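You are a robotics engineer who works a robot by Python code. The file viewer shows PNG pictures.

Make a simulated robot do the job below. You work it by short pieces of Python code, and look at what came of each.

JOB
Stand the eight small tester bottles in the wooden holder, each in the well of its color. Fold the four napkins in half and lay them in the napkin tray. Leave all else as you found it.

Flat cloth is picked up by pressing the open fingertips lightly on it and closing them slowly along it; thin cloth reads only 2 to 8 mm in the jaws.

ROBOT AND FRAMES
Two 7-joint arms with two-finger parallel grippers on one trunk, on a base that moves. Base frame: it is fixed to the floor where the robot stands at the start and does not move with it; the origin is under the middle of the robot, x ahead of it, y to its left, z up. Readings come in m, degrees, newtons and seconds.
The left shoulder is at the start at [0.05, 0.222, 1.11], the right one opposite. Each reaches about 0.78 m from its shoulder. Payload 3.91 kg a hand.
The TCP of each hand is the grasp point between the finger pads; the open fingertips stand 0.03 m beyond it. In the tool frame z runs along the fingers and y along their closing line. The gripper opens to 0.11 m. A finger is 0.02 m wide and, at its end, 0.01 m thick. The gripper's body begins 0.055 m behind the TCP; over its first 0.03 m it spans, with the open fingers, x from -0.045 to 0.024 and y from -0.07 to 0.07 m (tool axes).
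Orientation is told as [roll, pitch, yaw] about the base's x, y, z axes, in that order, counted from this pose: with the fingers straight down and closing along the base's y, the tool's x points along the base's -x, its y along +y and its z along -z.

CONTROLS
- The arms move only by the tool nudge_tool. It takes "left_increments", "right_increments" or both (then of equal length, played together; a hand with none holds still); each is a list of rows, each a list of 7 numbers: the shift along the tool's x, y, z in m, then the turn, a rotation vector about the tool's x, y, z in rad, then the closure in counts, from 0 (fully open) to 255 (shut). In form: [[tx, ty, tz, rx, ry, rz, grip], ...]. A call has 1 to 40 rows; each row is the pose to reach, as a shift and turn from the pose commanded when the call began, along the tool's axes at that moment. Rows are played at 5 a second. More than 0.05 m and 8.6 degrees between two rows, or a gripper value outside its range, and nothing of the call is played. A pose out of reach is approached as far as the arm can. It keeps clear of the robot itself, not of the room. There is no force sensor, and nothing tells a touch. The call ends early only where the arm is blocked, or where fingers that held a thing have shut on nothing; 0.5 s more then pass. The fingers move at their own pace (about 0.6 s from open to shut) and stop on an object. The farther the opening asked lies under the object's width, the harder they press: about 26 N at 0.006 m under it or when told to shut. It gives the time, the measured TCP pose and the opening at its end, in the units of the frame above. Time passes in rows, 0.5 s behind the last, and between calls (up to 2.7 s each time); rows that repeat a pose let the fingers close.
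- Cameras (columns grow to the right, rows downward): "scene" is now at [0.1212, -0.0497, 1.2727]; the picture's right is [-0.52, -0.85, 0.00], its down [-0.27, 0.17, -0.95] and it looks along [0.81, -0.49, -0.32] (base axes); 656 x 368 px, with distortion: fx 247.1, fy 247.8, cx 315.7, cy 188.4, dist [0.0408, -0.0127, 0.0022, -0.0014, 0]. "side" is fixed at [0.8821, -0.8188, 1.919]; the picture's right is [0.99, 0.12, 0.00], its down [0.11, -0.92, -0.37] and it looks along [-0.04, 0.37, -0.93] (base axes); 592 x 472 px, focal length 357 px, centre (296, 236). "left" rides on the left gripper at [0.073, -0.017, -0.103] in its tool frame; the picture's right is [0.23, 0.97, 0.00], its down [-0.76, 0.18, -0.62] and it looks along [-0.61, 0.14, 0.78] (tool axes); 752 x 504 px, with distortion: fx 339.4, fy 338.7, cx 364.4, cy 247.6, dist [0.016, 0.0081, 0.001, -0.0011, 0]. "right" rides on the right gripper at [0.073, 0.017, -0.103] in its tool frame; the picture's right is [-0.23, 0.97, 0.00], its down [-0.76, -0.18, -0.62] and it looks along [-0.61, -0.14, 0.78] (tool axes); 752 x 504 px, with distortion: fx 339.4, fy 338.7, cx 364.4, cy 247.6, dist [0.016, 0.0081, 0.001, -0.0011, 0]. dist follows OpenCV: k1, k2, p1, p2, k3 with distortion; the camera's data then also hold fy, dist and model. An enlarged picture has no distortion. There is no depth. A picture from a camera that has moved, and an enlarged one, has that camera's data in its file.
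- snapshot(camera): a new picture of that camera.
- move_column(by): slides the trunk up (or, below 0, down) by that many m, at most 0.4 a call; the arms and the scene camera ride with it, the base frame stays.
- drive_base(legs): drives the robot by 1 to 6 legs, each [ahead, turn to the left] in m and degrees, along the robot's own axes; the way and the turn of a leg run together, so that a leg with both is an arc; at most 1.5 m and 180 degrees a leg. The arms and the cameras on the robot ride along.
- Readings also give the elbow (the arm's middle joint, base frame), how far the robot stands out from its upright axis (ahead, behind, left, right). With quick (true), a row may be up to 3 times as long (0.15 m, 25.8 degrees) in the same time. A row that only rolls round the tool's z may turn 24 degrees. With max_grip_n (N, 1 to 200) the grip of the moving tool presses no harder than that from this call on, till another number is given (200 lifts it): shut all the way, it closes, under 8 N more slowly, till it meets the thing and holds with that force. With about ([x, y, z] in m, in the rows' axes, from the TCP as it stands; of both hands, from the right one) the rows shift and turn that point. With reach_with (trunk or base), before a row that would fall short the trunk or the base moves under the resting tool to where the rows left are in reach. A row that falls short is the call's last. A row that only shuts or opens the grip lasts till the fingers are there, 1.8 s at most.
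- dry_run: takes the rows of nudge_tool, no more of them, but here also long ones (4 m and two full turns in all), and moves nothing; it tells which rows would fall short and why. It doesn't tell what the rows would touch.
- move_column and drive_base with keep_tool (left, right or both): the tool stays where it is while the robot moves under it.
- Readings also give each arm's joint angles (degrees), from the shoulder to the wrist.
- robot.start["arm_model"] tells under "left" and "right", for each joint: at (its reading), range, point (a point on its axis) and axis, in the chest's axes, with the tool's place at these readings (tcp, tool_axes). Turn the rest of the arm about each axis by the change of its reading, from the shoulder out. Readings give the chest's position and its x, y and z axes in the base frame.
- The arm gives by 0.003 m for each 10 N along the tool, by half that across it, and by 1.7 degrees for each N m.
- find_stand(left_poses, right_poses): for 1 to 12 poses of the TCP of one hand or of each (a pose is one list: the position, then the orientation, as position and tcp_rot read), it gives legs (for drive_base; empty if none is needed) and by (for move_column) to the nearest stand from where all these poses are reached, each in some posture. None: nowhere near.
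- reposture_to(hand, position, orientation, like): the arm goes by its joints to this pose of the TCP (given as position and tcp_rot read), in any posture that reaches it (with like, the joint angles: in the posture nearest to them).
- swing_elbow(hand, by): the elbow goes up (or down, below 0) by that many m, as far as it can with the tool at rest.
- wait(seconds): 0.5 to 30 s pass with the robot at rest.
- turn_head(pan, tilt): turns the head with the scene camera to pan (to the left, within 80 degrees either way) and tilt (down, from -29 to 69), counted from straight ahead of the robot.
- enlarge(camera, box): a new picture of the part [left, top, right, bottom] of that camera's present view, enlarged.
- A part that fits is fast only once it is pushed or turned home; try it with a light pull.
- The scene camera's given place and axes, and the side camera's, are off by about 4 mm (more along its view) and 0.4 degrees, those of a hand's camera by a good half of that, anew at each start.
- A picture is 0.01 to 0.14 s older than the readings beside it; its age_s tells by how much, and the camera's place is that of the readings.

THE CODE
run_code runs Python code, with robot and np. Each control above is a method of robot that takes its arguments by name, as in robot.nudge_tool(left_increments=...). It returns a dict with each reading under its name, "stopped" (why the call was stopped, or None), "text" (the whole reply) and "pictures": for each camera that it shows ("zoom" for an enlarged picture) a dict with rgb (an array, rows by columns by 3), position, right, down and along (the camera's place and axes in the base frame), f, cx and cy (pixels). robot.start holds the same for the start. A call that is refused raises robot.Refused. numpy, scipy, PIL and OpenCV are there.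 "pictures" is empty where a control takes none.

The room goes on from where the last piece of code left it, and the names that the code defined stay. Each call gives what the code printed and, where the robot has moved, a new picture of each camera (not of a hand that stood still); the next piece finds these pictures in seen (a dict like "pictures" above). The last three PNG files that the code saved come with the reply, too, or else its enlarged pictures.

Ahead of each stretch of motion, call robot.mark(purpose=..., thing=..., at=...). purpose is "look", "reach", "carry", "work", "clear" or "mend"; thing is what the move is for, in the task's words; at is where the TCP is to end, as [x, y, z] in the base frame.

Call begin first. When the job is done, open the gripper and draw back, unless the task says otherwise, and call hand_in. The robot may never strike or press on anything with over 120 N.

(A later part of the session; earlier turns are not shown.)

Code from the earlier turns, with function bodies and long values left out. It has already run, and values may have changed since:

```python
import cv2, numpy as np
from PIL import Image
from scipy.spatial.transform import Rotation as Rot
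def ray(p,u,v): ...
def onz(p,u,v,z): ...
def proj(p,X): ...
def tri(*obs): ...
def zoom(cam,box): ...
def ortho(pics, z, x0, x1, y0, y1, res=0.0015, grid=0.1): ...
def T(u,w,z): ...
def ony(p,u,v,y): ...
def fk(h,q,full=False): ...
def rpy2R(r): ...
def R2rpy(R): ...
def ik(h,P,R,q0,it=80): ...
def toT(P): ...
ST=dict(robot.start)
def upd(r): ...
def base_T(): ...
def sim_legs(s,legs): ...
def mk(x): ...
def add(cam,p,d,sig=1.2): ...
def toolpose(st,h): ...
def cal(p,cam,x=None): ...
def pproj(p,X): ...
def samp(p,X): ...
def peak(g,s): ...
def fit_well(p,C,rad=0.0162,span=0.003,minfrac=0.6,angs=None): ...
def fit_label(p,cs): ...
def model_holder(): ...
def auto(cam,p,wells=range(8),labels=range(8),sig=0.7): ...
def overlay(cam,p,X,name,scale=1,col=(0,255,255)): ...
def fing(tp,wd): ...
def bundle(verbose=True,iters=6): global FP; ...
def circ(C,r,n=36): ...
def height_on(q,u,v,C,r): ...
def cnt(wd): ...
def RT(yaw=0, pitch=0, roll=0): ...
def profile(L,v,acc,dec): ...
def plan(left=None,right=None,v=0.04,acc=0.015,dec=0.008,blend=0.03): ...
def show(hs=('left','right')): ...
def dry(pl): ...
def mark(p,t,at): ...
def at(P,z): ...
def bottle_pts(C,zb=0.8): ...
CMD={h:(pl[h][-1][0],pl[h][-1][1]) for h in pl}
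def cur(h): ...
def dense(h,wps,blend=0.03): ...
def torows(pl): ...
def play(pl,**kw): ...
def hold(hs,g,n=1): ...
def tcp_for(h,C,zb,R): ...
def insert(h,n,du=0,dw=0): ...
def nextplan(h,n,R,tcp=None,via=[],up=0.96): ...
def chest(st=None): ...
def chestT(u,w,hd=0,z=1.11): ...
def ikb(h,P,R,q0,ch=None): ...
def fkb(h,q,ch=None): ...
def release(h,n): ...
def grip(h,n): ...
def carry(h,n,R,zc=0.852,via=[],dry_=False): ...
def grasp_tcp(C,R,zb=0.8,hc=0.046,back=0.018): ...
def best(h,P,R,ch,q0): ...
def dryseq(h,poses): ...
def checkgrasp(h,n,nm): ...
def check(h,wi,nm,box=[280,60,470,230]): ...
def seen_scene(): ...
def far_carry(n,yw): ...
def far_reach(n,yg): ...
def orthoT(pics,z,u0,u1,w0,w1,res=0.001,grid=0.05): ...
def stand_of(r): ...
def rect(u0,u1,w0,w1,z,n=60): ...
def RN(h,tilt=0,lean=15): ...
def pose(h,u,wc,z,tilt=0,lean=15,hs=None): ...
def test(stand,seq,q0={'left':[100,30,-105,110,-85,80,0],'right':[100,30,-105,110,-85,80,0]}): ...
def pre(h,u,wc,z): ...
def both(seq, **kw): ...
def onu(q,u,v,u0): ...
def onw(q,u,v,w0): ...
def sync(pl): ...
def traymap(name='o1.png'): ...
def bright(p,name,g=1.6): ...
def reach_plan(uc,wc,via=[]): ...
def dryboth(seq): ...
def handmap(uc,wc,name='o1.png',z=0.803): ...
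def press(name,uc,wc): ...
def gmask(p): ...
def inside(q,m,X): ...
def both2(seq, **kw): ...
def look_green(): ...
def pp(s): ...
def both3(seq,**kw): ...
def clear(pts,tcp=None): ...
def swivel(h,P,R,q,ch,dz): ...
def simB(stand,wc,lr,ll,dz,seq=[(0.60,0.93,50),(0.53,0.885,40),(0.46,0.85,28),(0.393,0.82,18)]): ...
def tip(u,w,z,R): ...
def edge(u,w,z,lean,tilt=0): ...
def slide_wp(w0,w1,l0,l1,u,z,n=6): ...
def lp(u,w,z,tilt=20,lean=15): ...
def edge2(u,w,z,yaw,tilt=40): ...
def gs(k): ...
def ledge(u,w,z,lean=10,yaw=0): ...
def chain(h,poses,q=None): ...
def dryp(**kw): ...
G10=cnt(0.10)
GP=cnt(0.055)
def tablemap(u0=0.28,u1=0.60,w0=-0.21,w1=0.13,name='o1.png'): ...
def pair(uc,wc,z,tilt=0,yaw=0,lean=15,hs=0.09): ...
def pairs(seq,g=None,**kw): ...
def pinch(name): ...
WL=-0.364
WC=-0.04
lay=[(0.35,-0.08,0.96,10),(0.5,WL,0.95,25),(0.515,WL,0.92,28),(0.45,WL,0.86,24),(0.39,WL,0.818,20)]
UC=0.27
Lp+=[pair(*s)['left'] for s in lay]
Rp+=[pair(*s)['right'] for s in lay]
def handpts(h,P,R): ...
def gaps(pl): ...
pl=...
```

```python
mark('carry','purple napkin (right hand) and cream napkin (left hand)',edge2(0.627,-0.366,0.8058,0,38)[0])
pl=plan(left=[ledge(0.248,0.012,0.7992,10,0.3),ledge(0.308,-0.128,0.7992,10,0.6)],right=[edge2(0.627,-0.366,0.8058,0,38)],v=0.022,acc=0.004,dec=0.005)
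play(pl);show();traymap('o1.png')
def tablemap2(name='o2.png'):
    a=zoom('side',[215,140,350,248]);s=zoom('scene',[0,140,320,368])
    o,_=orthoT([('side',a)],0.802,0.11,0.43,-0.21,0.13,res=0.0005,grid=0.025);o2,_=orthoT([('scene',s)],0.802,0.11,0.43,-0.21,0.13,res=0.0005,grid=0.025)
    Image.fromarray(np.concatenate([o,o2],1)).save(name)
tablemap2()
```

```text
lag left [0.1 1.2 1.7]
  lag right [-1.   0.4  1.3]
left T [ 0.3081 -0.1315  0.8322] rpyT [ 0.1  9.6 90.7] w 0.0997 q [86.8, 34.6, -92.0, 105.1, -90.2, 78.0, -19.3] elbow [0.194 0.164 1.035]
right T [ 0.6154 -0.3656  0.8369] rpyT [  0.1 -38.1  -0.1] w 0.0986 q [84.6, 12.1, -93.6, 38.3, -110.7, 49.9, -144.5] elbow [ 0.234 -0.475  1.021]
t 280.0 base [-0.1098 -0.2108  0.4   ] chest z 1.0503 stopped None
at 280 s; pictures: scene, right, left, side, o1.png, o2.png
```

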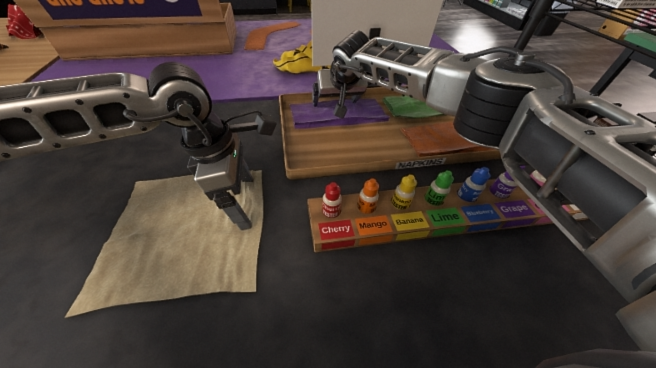

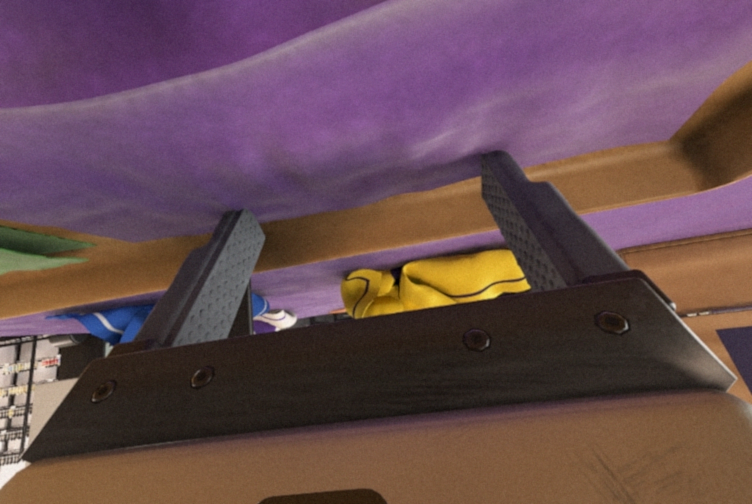

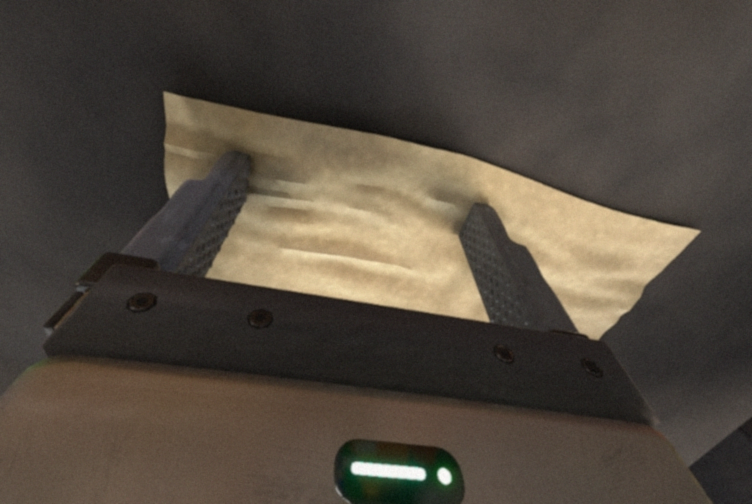

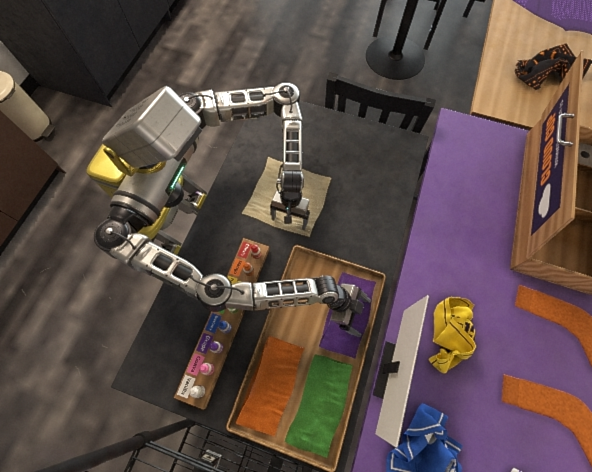

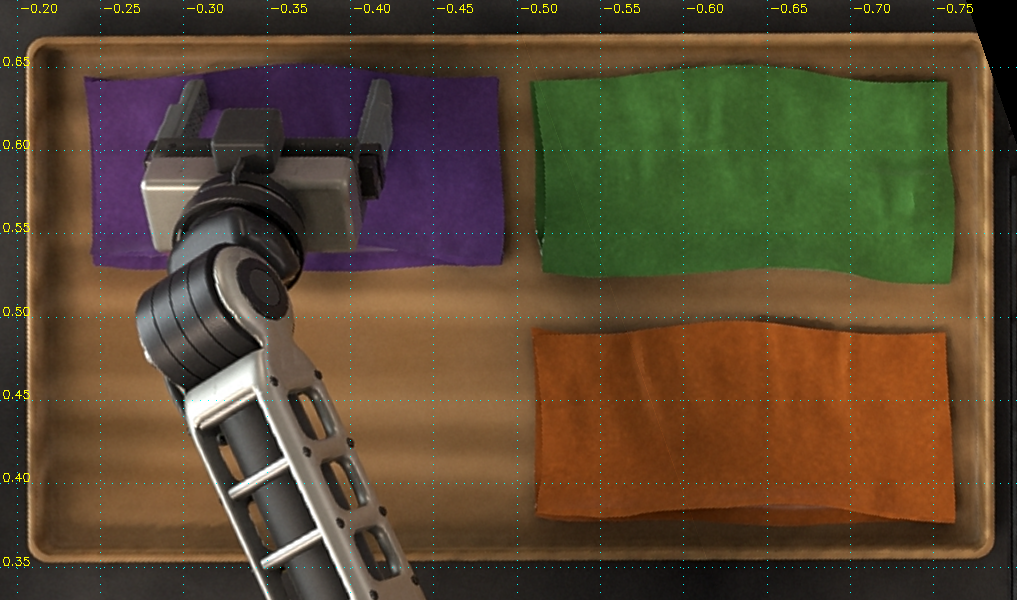

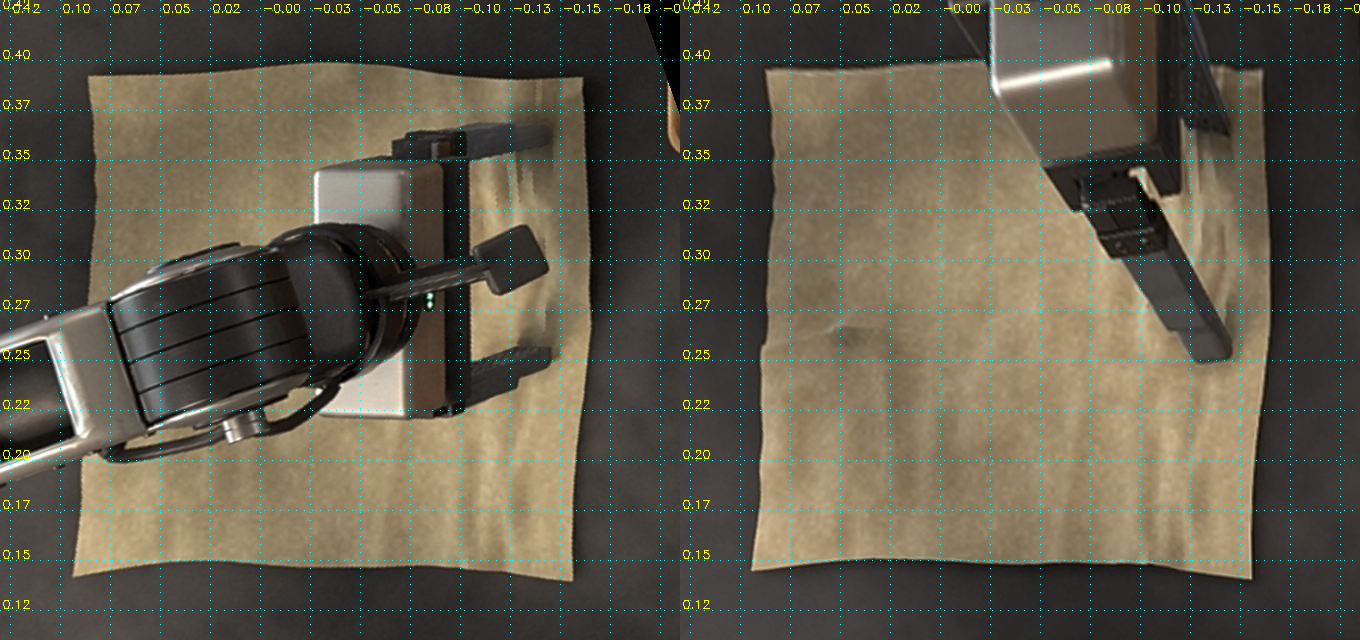

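```python
NC=(0.2675,-0.0345,-0.3)
p1,p2=pair(NC[0],NC[1],0.858,0,NC[2]),pair(NC[0],NC[1],0.813,0,NC[2])
pl=plan(left=[ledge(0.305,-0.12,0.85,11,0.5)+(G10,),p1['left']+(GP,),p2['left']+(GP,)],
        right=[edge2(0.61,-0.362,0.865,-6,35)+(G10,),tip(0.42,-0.22,0.925,RT(-55,8,0))+(cnt(0.07),),(p1['right'][0]+[0,0,0.035],p1['right'][1],GP),p2['right']+(GP,)],v=0.04,acc=0.01,dec=0.006,blend=0.05)
gaps(pl);print([toT(r[0]+0.03*r[1][:,2]).round(3).tolist() for r in pl['right']]);dry(pl)
```

```text
hand gap [0.167 0.166 0.162 0.145 0.119 0.1   0.091 0.086 0.082 0.08  0.078 0.076 0.077 0.079 0.078 0.076 0.077 0.072 0.066 0.064 0.064 0.064]
bottle gap [0.082 0.086 0.091 0.1   0.111 0.124 0.138 0.155 0.155 0.144 0.118 0.095 0.082 0.086 0.097 0.1   0.095 0.086 0.078 0.075 0.072 0.071]
[[0.633, -0.366, 0.818], [0.629, -0.365, 0.832], [0.622, -0.363, 0.855], [0.605, -0.354, 0.873], [0.579, -0.336, 0.881], [0.553, -0.317, 0.888], [0.527, -0.298, 0.895], [0.5, -0.279, 0.902], [0.474, -0.26, 0.91], [0.447, -0.24, 0.917], [0.42, -0.222, 0.921], [0.393, -0.204, 0.919], [0.366, -0.187, 0.913], [0.339, -0.17, 0.908], [0.312, -0.153, 0.902], [0.287, -0.137, 0.896], [0.273, -0.128, 0.882], [0.267, -0.125, 0.862], [0.267, -0.124, 0.842], [0.267, -0.124, 0.826], [0.267, -0.124, 0.817], [0.267, -0.124, 0.813]]
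dry {'left': 22, 'right': 22} every row is in reach
at 280 s; pictures: scene, side
```

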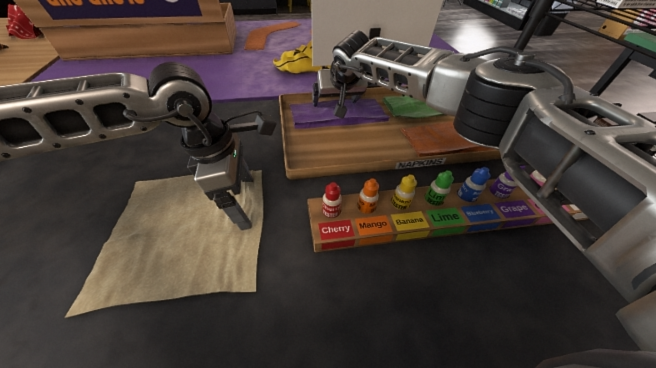

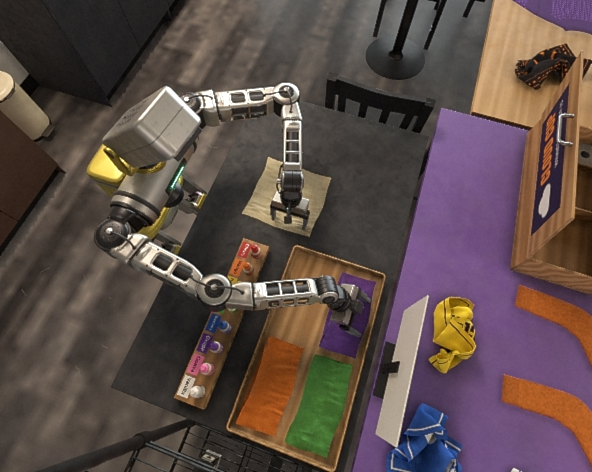

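```python
mark('reach','cream napkin',pair(NC[0],NC[1],0.802,0,NC[2])['right'][0])
play(pl);show()
handmap(NC[0],NC[1],'o1.png');tablemap2('o2.png');traymap('o3.png')
```

```text
lag left [ 0.4 -0.2  0. ]
  lag right [-0.6  0.6  0.1]
left T [0.2684 0.0631 0.842 ] rpyT [ 0.1 14.8 89.8] w 0.056 q [81.8, 73.0, -85.5, 115.5, -82.4, 78.3, -49.4] elbow [0.042 0.29  1.037]
right T [ 0.2664 -0.1317  0.8421] rpyT [  0.1  15.  -90.4] w 0.0536 q [80.8, 10.5, -84.8, 98.4, -97.9, 79.7, -2.2] elbow [ 0.233 -0.468  1.005]
t 284.7 base [-0.1098 -0.2108  0.4   ] chest z 1.0503 stopped None
at 285 s; pictures: scene, right, left, side, o1.png, o2.png, o3.png
```

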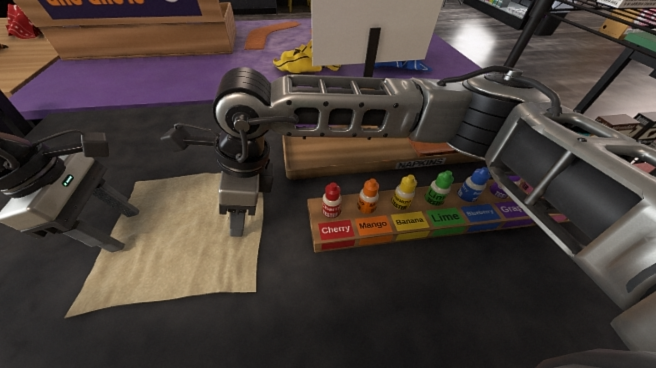

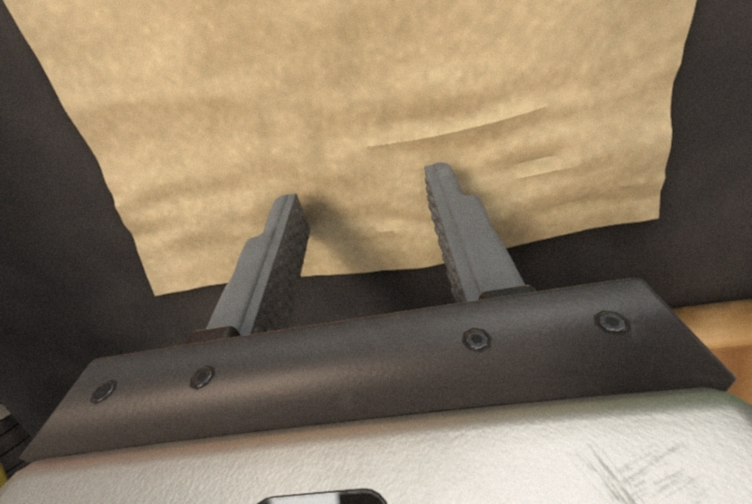

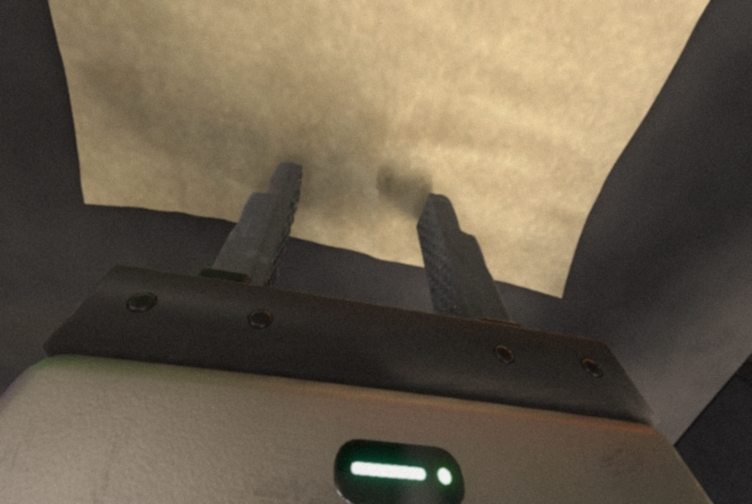

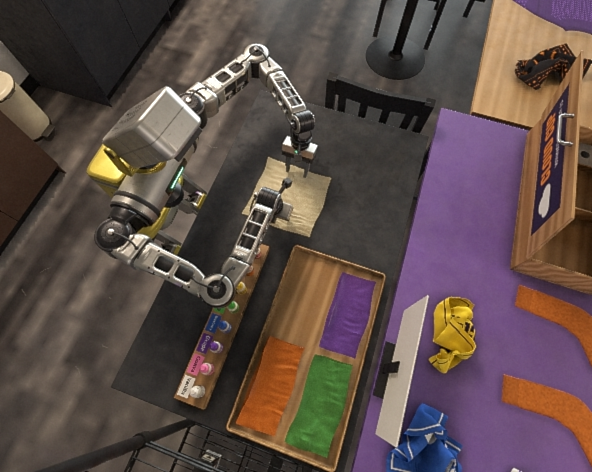

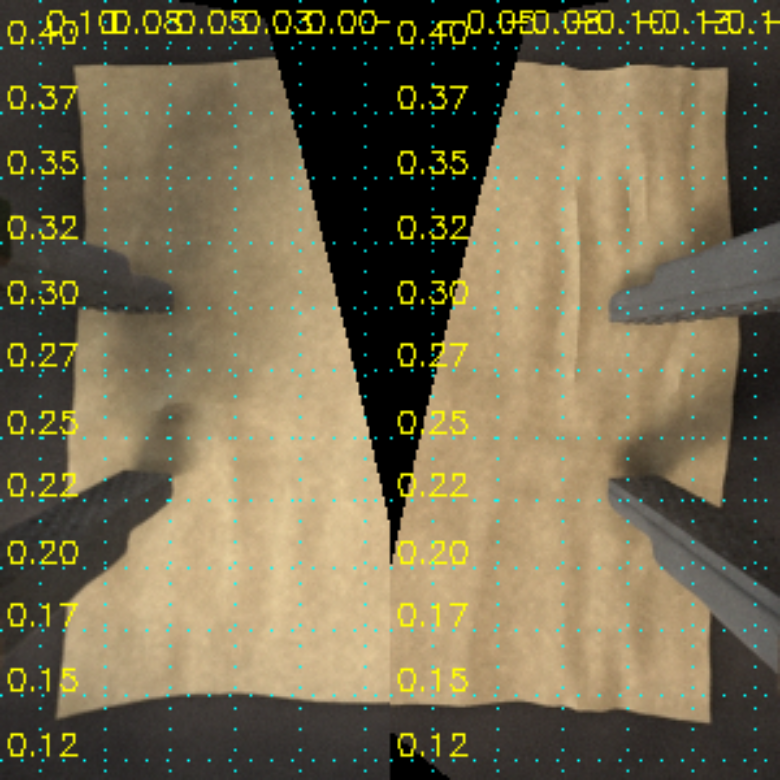

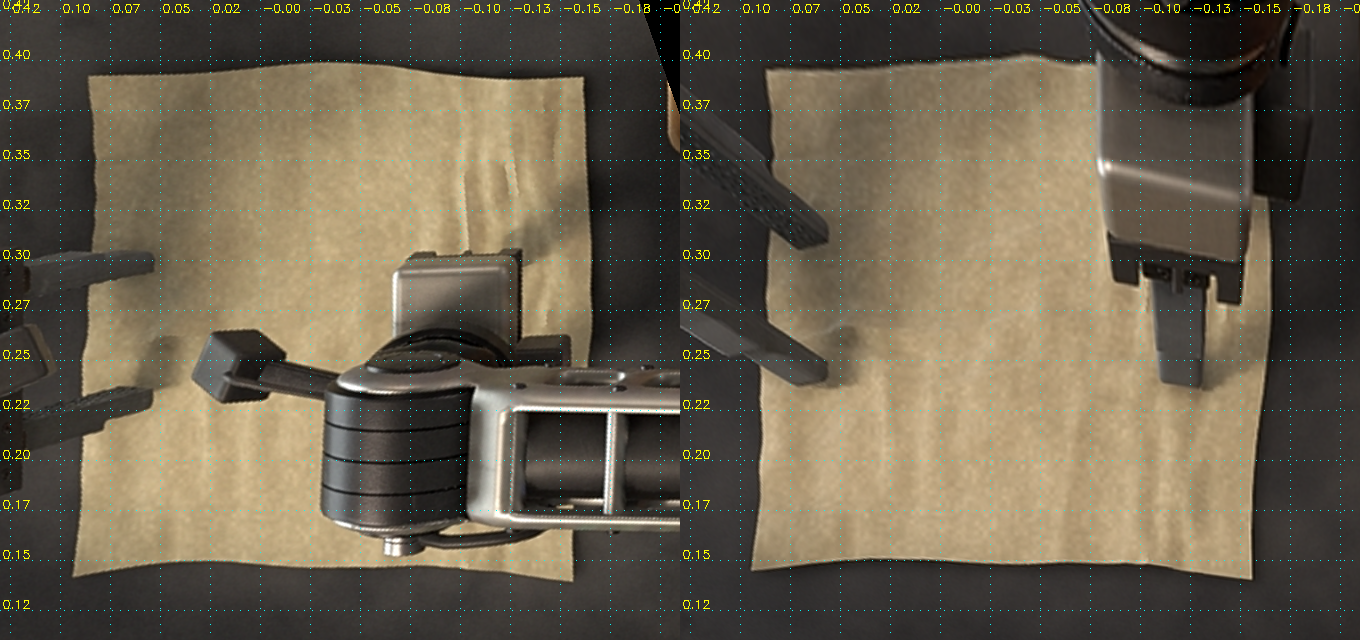

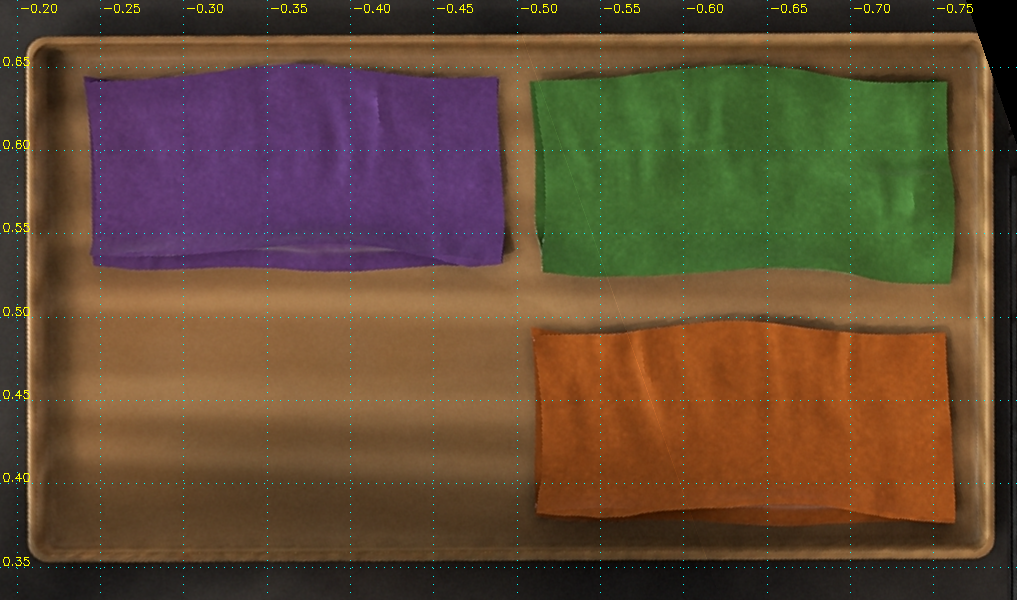

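```python
bright(zoom('left',[300,110,500,244]),'o1.png',1.1);bright(zoom('scene',[85,205,175,256]),'o2.png',1.3)
```

```text
at 285 s; pictures: o1.png, o2.png
```

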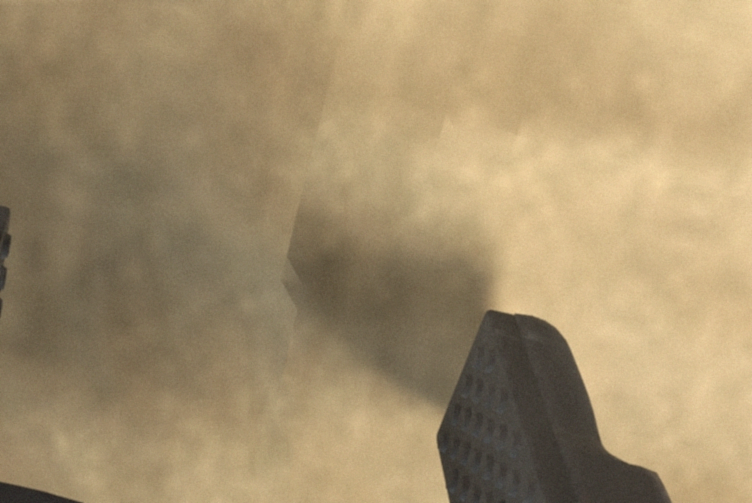

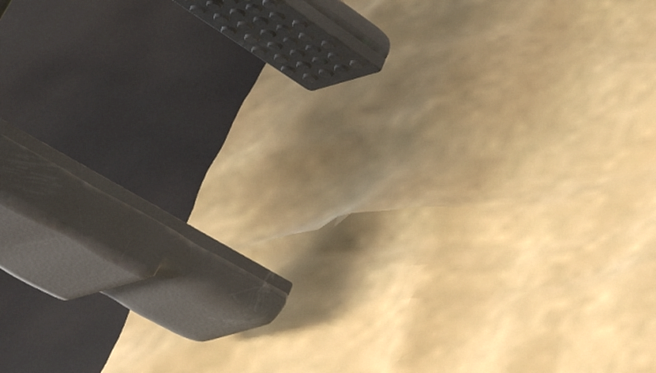

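```python
mark('reach','cream napkin',pair(NC[0],NC[1],0.8016,0,NC[2])['right'][0])
play(pairs([(NC[0],NC[1],0.8016,0,NC[2])],v=0.005,acc=0.004,dec=0.0012))
lagz={h:toolpose(ST,h)[0][2]-CMD[h][0][2] for h in('left','right')};print(lagz)
if min(lagz.values())>0.0012:
    pinch('cream');handmap(NC[0],NC[1],'o1.png');tablemap2('o2.png')
```

```text
lag left [ 0.5 -0.6  2. ]
  lag right [-0.7  0.9  2.2]
{'left': np.float64(0.002022225199928007), 'right': np.float64(0.002222225199927985)}
  lag left [ 0.6 -0.4  2. ]
  lag right [0.2 0.7 2.1]
left T [0.2686 0.0629 0.8326] rpyT [ 0.1 15.2 89.6] w 0.0023 q [80.4, 73.0, -85.8, 115.0, -83.0, 76.8, -50.3] elbow [0.042 0.29  1.034]
right T [ 0.2672 -0.1316  0.8327] rpyT [  0.1  15.3 -90.3] w 0.0024 q [79.9, 10.6, -85.6, 98.0, -98.9, 78.6, -2.7] elbow [ 0.233 -0.468  1.   ]
t 294.0 base [-0.1098 -0.2108  0.4   ] chest z 1.0503 stopped None
at 294 s; pictures: scene, right, left, side, o1.png, o2.png
```

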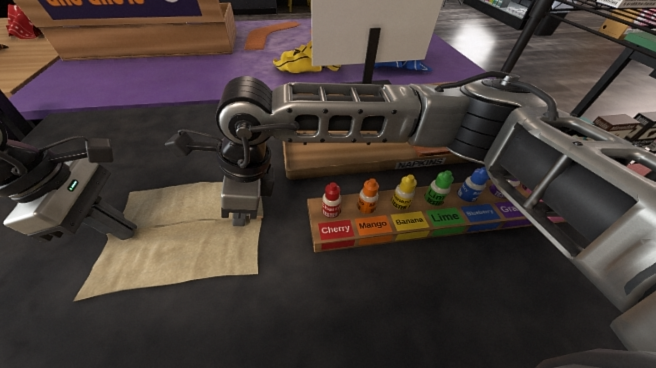

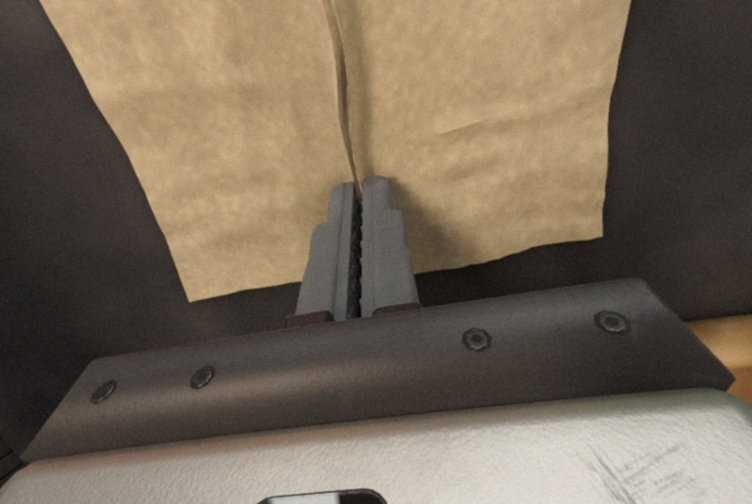

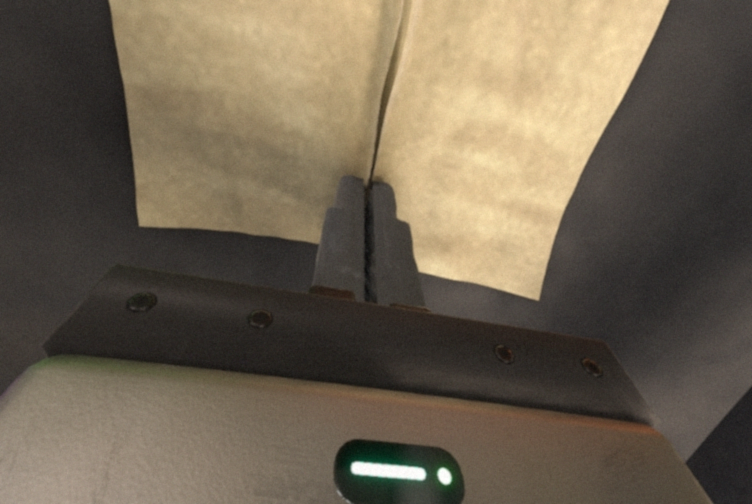

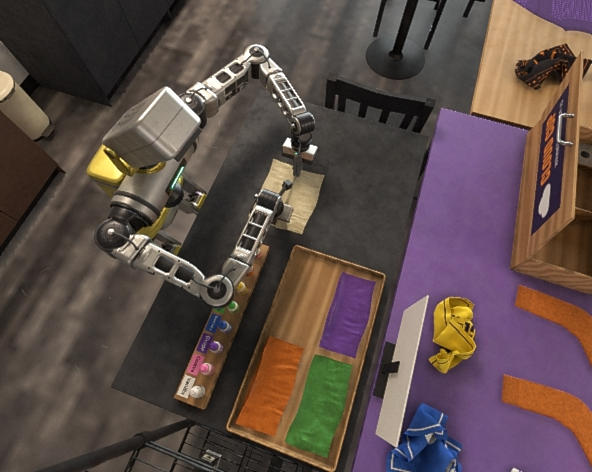

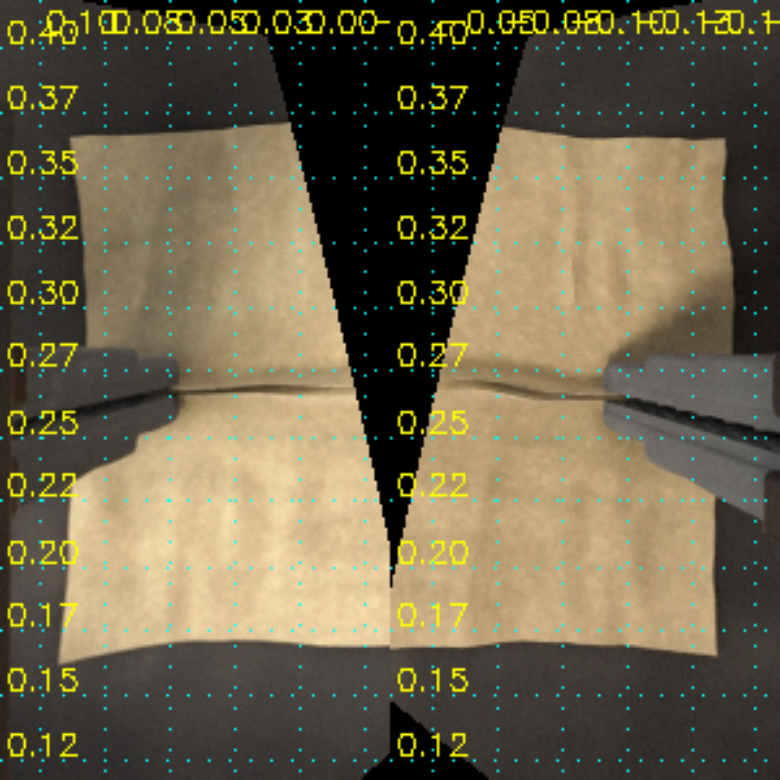

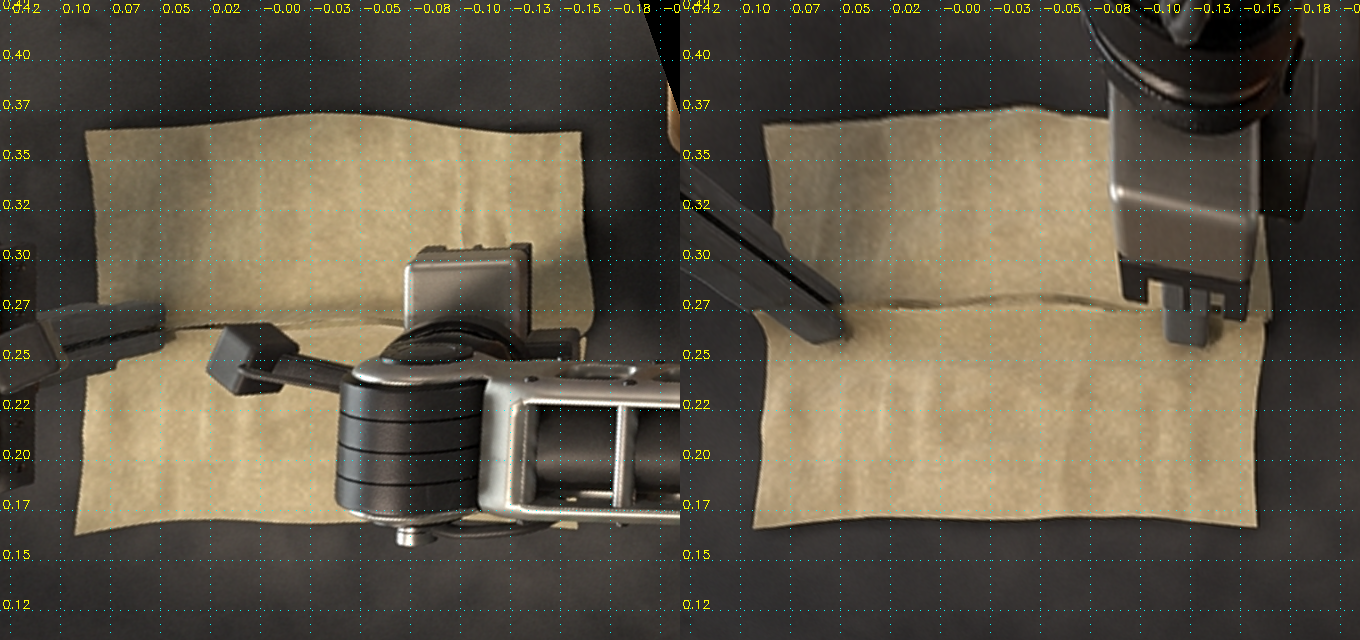

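```python
mark('work','cream napkin: lift it by the midline so it folds in half',pair(0.272,-0.036,0.945)['right'][0])
pl=pairs([(NC[0],NC[1],0.86,0,NC[2]),(0.272,-0.036,0.945,1,0)],v=0.02,acc=0.004,dec=0.01,blend=0.02)
play(pl);show()
print(ST['left_width'],ST['right_width'])
if not ST['stopped'] and min(ST['left_width'],ST['right_width'])>0.001:
    mark('carry','cream napkin',pair(0.391,WL,0.818,19)['right'][0])
    pl=pairs([(0.41,-0.075,0.963,12,0),(0.515,-0.30,0.96,26,0),(0.524,WL,0.948,28),(0.524,WL,0.933,28)],v=0.03,acc=0.005,dec=0.004,blend=0.05)
    gaps(pl);dry(pl);play(pl);show()
    sc=zoom('scene',[240,30,460,180]);bright(sc,'o1.png',1.5)
```

```text
lag left [ 0.1  0.1 -0.3]
  lag right [-0.1  0.6  0.4]
left T [0.2716 0.0618 0.9737] rpyT [-1.  14.8 89.9] w 0.0023 q [98.3, 70.0, -78.2, 111.7, -69.6, 96.0, -44.7] elbow [0.056 0.284 1.069]
right T [ 0.2714 -0.1332  0.9744] rpyT [  1.1  15.1 -89.6] w 0.0024 q [94.0, 8.4, -73.7, 94.4, -84.9, 91.3, -2.8] elbow [ 0.237 -0.458  1.074]
t 296.6 base [-0.1098 -0.2108  0.4   ] chest z 1.048 stopped None
0.0023 0.0024
hand gap [0.064 0.064 0.064 0.064 0.064 0.064 0.064 0.064 0.064 0.064 0.064 0.064 0.064 0.064 0.064 0.064 0.064 0.064 0.064 0.064 0.064 0.064]
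bottle gap [0.145 0.144 0.141 0.139 0.135 0.135 0.137 0.14  0.142 0.144 0.152 0.159 0.165 0.172 0.179 0.183 0.185 0.185 0.184 0.182 0.179 0.178]
dry {'left': 22, 'right': 22} every row is in reach
  lag left [-0.3 -0.6 -0.3]
  lag right [-0.5  0.5  0. ]
left T [ 0.5101 -0.2669  0.9583] rpyT [-28.8  13.1  82.9] w 0.0023 q [96.9, 0.9, -86.8, 53.2, -99.1, 67.9, -39.5] elbow [ 0.234 -0.003  1.085]
right T [ 0.5099 -0.4613  0.9586] rpyT [ 28.6  13.1 -82.9] w 0.0024 q [87.7, 43.5, -71.4, 72.6, -96.1, 74.5, -65.5] elbow [ 0.17  -0.624  1.045]
t 302.0 base [-0.1098 -0.2108  0.4   ] chest z 1.0481 stopped None
at 302 s; pictures: scene, right, left, side, o1.png
```

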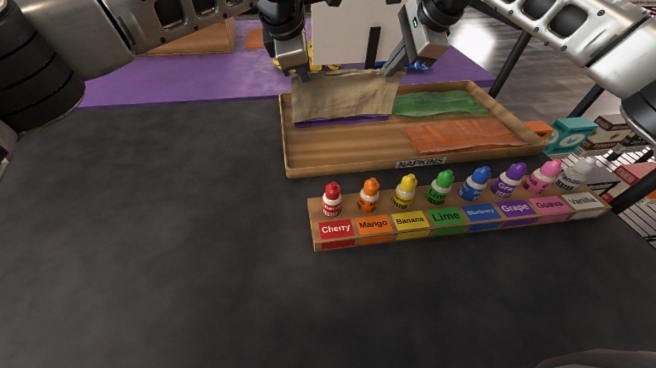

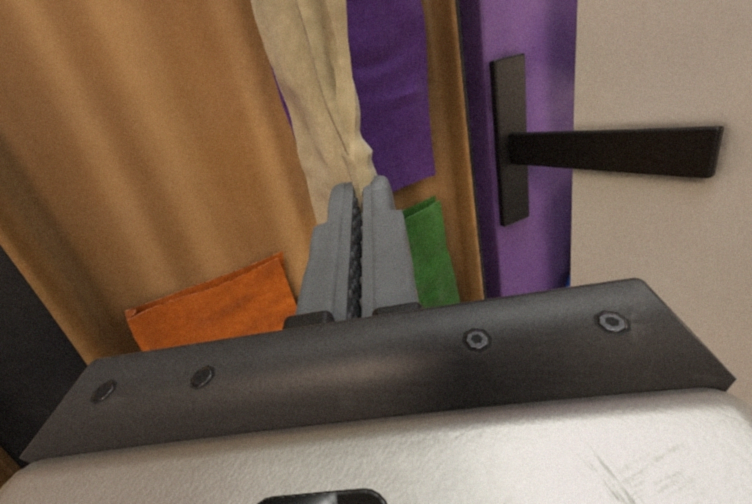

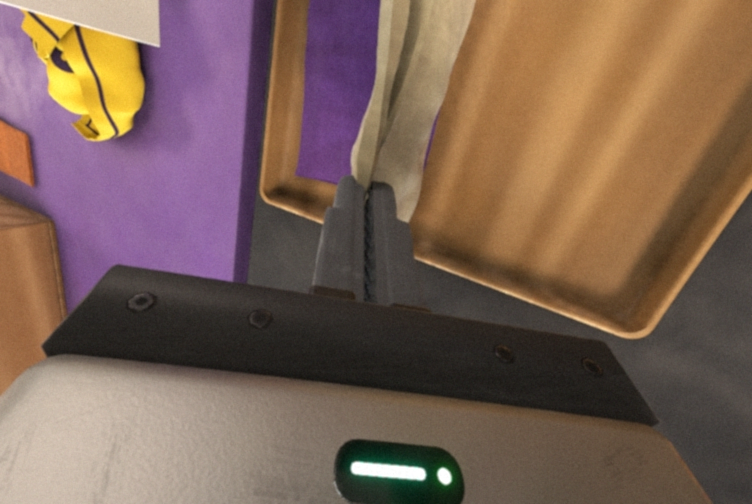

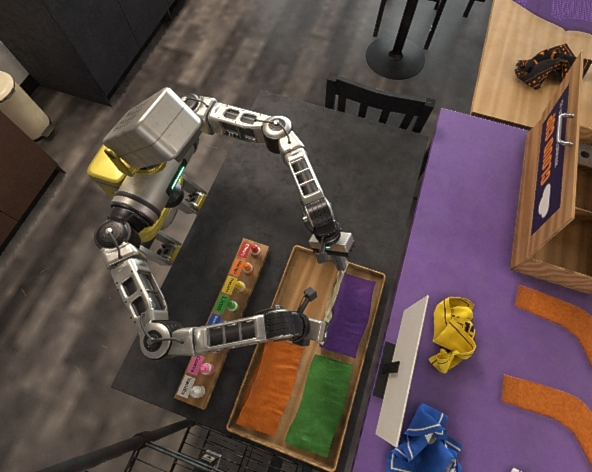

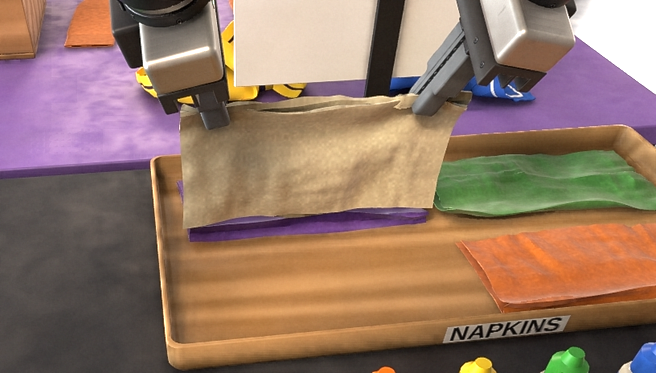

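```python
scq=cal(sc,'scene');pl_=cal(seen['left'],'left');pr_=cal(seen['right'],'right')
im=sc['rgb'].astype(int)
edgepx=[(183,229),(220,223),(260,217),(300,214),(340,210),(390,208),(433,209)]
# lower edge as seen from the hand cameras
Ledge=np.array([(409,222),(418,195),(425,160),(435,120),(450,80),(462,45),(474,0)],float)
Redge=np.array([(318,222),(308,195),(297,150),(290,110),(277,80),(262,40),(251,0)],float)
for uv in edgepx:
    o,d=ray(scq,*uv);best=None
    for cam,E in((pl_,Ledge),(pr_,Redge)):
        Ed=np.stack([np.interp(np.linspace(0,len(E)-1,200),np.arange(len(E)),E[:,k]) for k in(0,1)],1)
        zs=np.linspace(0.81,0.85,81);X=np.array([o+d*(z-o[2])/d[2] for z in zs]);pp_=proj(cam,X)
        D=np.linalg.norm(pp_[:,None]-Ed[None],axis=2).min(1);i=D.argmin()
        if best is None or D[i]<best[0]: best=(D[i],X[i])
    print(uv,round(best[0],1),toT(best[1]).round(4))
bright(zoom('side',[290,250,390,365]),'o1.png',1.3)
```

```text
(183, 229) 0.2 [ 0.5235 -0.2387  0.826 ]
(220, 223) 0.4 [ 0.5236 -0.2748  0.8295]
(260, 217) 0.7 [ 0.5248 -0.3142  0.832 ]
(300, 214) 0.5 [ 0.5217 -0.3531  0.834 ]
(340, 210) 0.3 [ 0.5219 -0.393   0.835 ]
(390, 208) 0.6 [ 0.5211 -0.4436  0.8335]
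(433, 209) 0.4 [ 0.5229 -0.4898  0.8275]
at 302 s; pictures: o1.png
```

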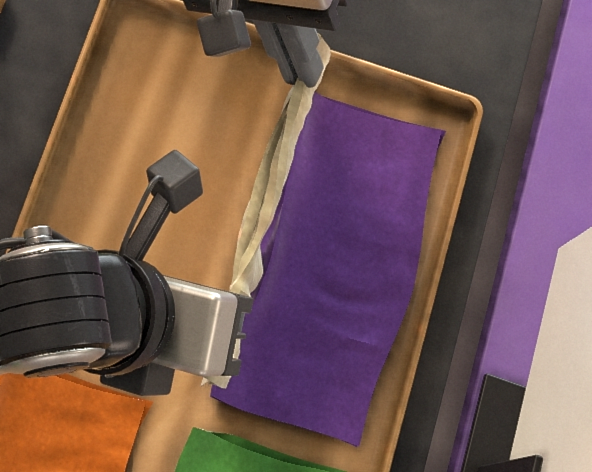

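```python
mark('carry','cream napkin',pair(0.391,WL,0.8178,19)['right'][0])
pl=pairs([(0.512,WL,0.912,27),(0.474,WL,0.881,25),(0.42,WL,0.837,21),(0.391,WL,0.8178,19)],v=0.015,acc=0.004,dec=0.004,blend=0.012)
gaps(pl);dry(pl);play(pl);show();traymap('o1.png');bright(zoom('scene',[250,70,450,190]),'o2.png',1.5)
```

```text
hand gap [0.064 0.064 0.064 0.064 0.064 0.064 0.064 0.064 0.064 0.064 0.064 0.064 0.064 0.064 0.064 0.064]
bottle gap [0.176 0.171 0.164 0.153 0.14  0.127 0.114 0.101 0.088 0.076 0.064 0.051 0.04  0.033 0.027 0.025]
dry {'left': 16, 'right': 16} every row is in reach
  lag left [ 0.4 -0.1 -0.3]
  lag right [-0.5  0.1 -0.2]
left T [ 0.3819 -0.2663  0.8449] rpyT [-19.7  14.1  85.1] w 0.0023 q [88.9, 12.4, -94.2, 88.6, -106.4, 66.7, -12.6] elbow [0.233 0.056 1.041]
right T [ 0.381  -0.4617  0.845 ] rpyT [ 19.4  14.3 -85.2] w 0.0024 q [73.3, 62.0, -74.5, 104.4, -98.0, 68.7, -50.8] elbow [ 0.093 -0.686  1.008]
t 305.9 base [-0.1098 -0.2108  0.4   ] chest z 1.0481 stopped None
at 306 s; pictures: scene, right, left, side, o1.png, o2.png
```

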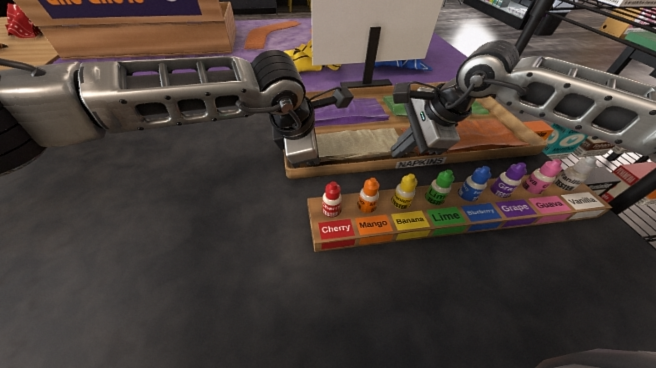

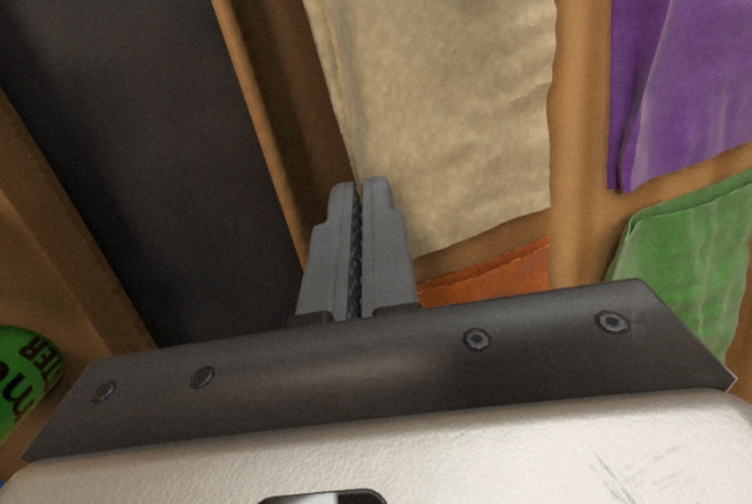

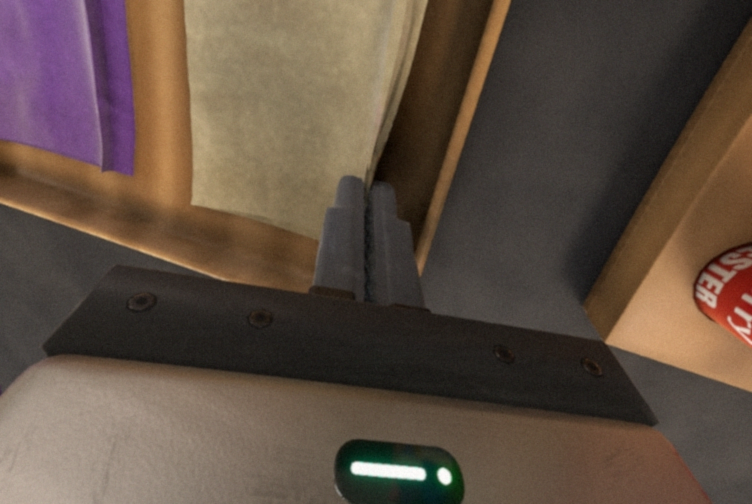

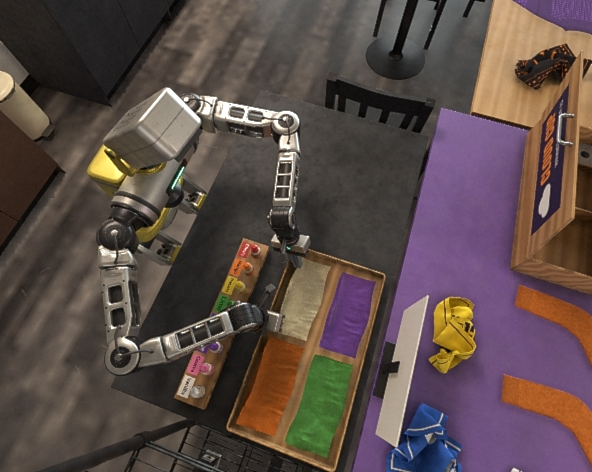

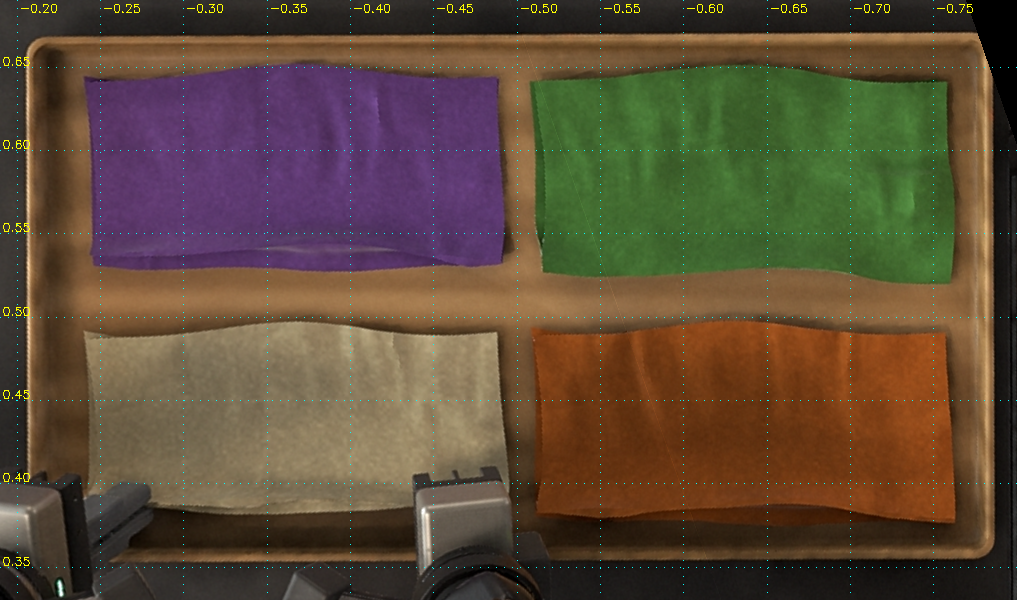

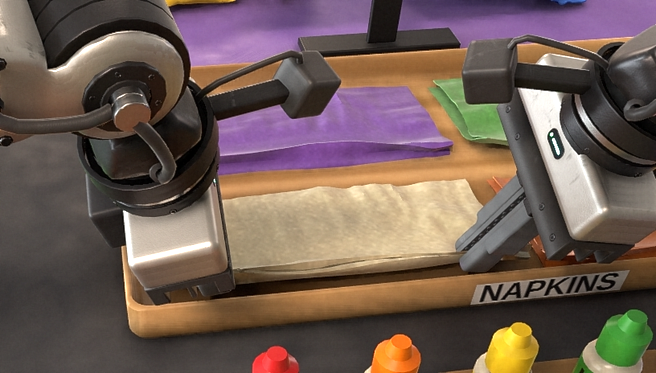

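```python
Lf=pose('left',0.22,-0.01,1.04,10,10,0);Rf=pose('right',0.21,-0.43,1.06,10,10,0)
a1,a2=pair(0.386,WL,0.85,17),pair(0.385,WL,0.985,12)
chain('left',[a1['left'],a2['left'],Lf]);chain('right',[a1['right'],a2['right'],Rf])
mark('clear','cream napkin',Rf[0])
play(hold(['left','right'],cnt(0.017)))
pl=plan(left=[a1['left']+(cnt(0.021),),a2['left']+(cnt(0.05),),Lf+(0,)],right=[a1['right']+(cnt(0.021),),a2['right']+(cnt(0.05),),Rf+(0,)],v=0.035,acc=0.006,dec=0.008,blend=0.05)
gaps(pl);print([toT(r[0]+0.03*r[1][:,2]).round(3).tolist()+[round(r[2])] for r in pl['right']]);print([toT(r[0]+0.03*r[1][:,2]).round(3).tolist()+[round(r[2])] for r in pl['left']]);dry(pl)
```

```text
left [ 0.386 -0.274  0.85 ] [  92.   13.  -91.   88. -101.   70.  -14.] 0.0 elbow [0.233 0.057 1.057] wrist [ 0.324 -0.217  1.053] clear 
left [ 0.385 -0.274  0.985] [104.   9. -82.  77. -84.  85. -22.] 0.0001 elbow [0.226 0.038 1.123] wrist [ 0.341 -0.217  1.193] clear 
left [ 0.22 -0.01  1.04] [112.  61. -69. 122. -63. 104. -22.] 0.0001 elbow [0.085 0.262 1.115] wrist [0.182 0.028 1.253] clear 
right [ 0.386 -0.454  0.85 ] [ 77.  62. -73. 104. -94.  75. -51.] 0.0 elbow [ 0.097 -0.686  1.019] wrist [ 0.324 -0.511  1.053] clear 0.123
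right [ 0.385 -0.454  0.985] [ 93.  54. -67.  93. -83.  97. -50.] 0.0001 elbow [ 0.13  -0.663  1.067] wrist [ 0.341 -0.511  1.193] clear 0.124
right [ 0.21 -0.43  1.06] [107.  61. -58. 121. -61. 111. -21.] 0.0001 elbow [ 0.088 -0.687  1.104] wrist [ 0.172 -0.468  1.273] clear 0.128
  lag left [ 0.4 -0.1 -0.1]
  lag right [-0.4 -0.   0.1]
hand gap [0.064 0.064 0.064 0.066 0.069 0.073 0.077 0.086 0.102 0.125 0.147 0.169 0.191 0.213 0.236 0.256 0.27  0.278 0.282]
bottle gap [0.026 0.027 0.03  0.034 0.041 0.058 0.072 0.081 0.091 0.099 0.105 0.111 0.122 0.134 0.147 0.158 0.168 0.174 0.176]
[[0.391, -0.454, 0.82, 215], [0.39, -0.454, 0.827, 213], [0.388, -0.454, 0.837, 210], [0.387, -0.454, 0.85, 206], [0.386, -0.454, 0.868, 197], [0.386, -0.454, 0.89, 187], [0.386, -0.454, 0.915, 174], [0.385, -0.454, 0.942, 160], [0.379, -0.453, 0.967, 146], [0.367, -0.451, 0.986, 130], [0.347, -0.449, 1.001, 109], [0.322, -0.445, 1.012, 89], [0.297, -0.442, 1.023, 69], [0.271, -0.438, 1.034, 49], [0.25, -0.435, 1.043, 32], [0.233, -0.433, 1.05, 18], [0.221, -0.431, 1.055, 8], [0.213, -0.43, 1.059, 2], [0.21, -0.43, 1.06, 0]]
[[0.39, -0.274, 0.822, 215], [0.389, -0.274, 0.831, 212], [0.387, -0.274, 0.846, 208], [0.386, -0.274, 0.867, 198], [0.386, -0.274, 0.893, 185], [0.385, -0.274, 0.926, 169], [0.384, -0.271, 0.957, 152], [0.376, -0.259, 0.98, 135], [0.362, -0.238, 0.992, 120], [0.344, -0.209, 0.999, 105], [0.326, -0.18, 1.005, 90], [0.308, -0.151, 1.011, 74], [0.29, -0.122, 1.017, 59], [0.272, -0.094, 1.023, 44], [0.254, -0.065, 1.028, 29], [0.24, -0.042, 1.033, 17], [0.229, -0.025, 1.037, 8], [0.223, -0.014, 1.039, 2], [0.22, -0.01, 1.04, 0]]
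dry {'left': 19, 'right': 19} every row is in reach
at 306 s; pictures: scene, right, left, side
```

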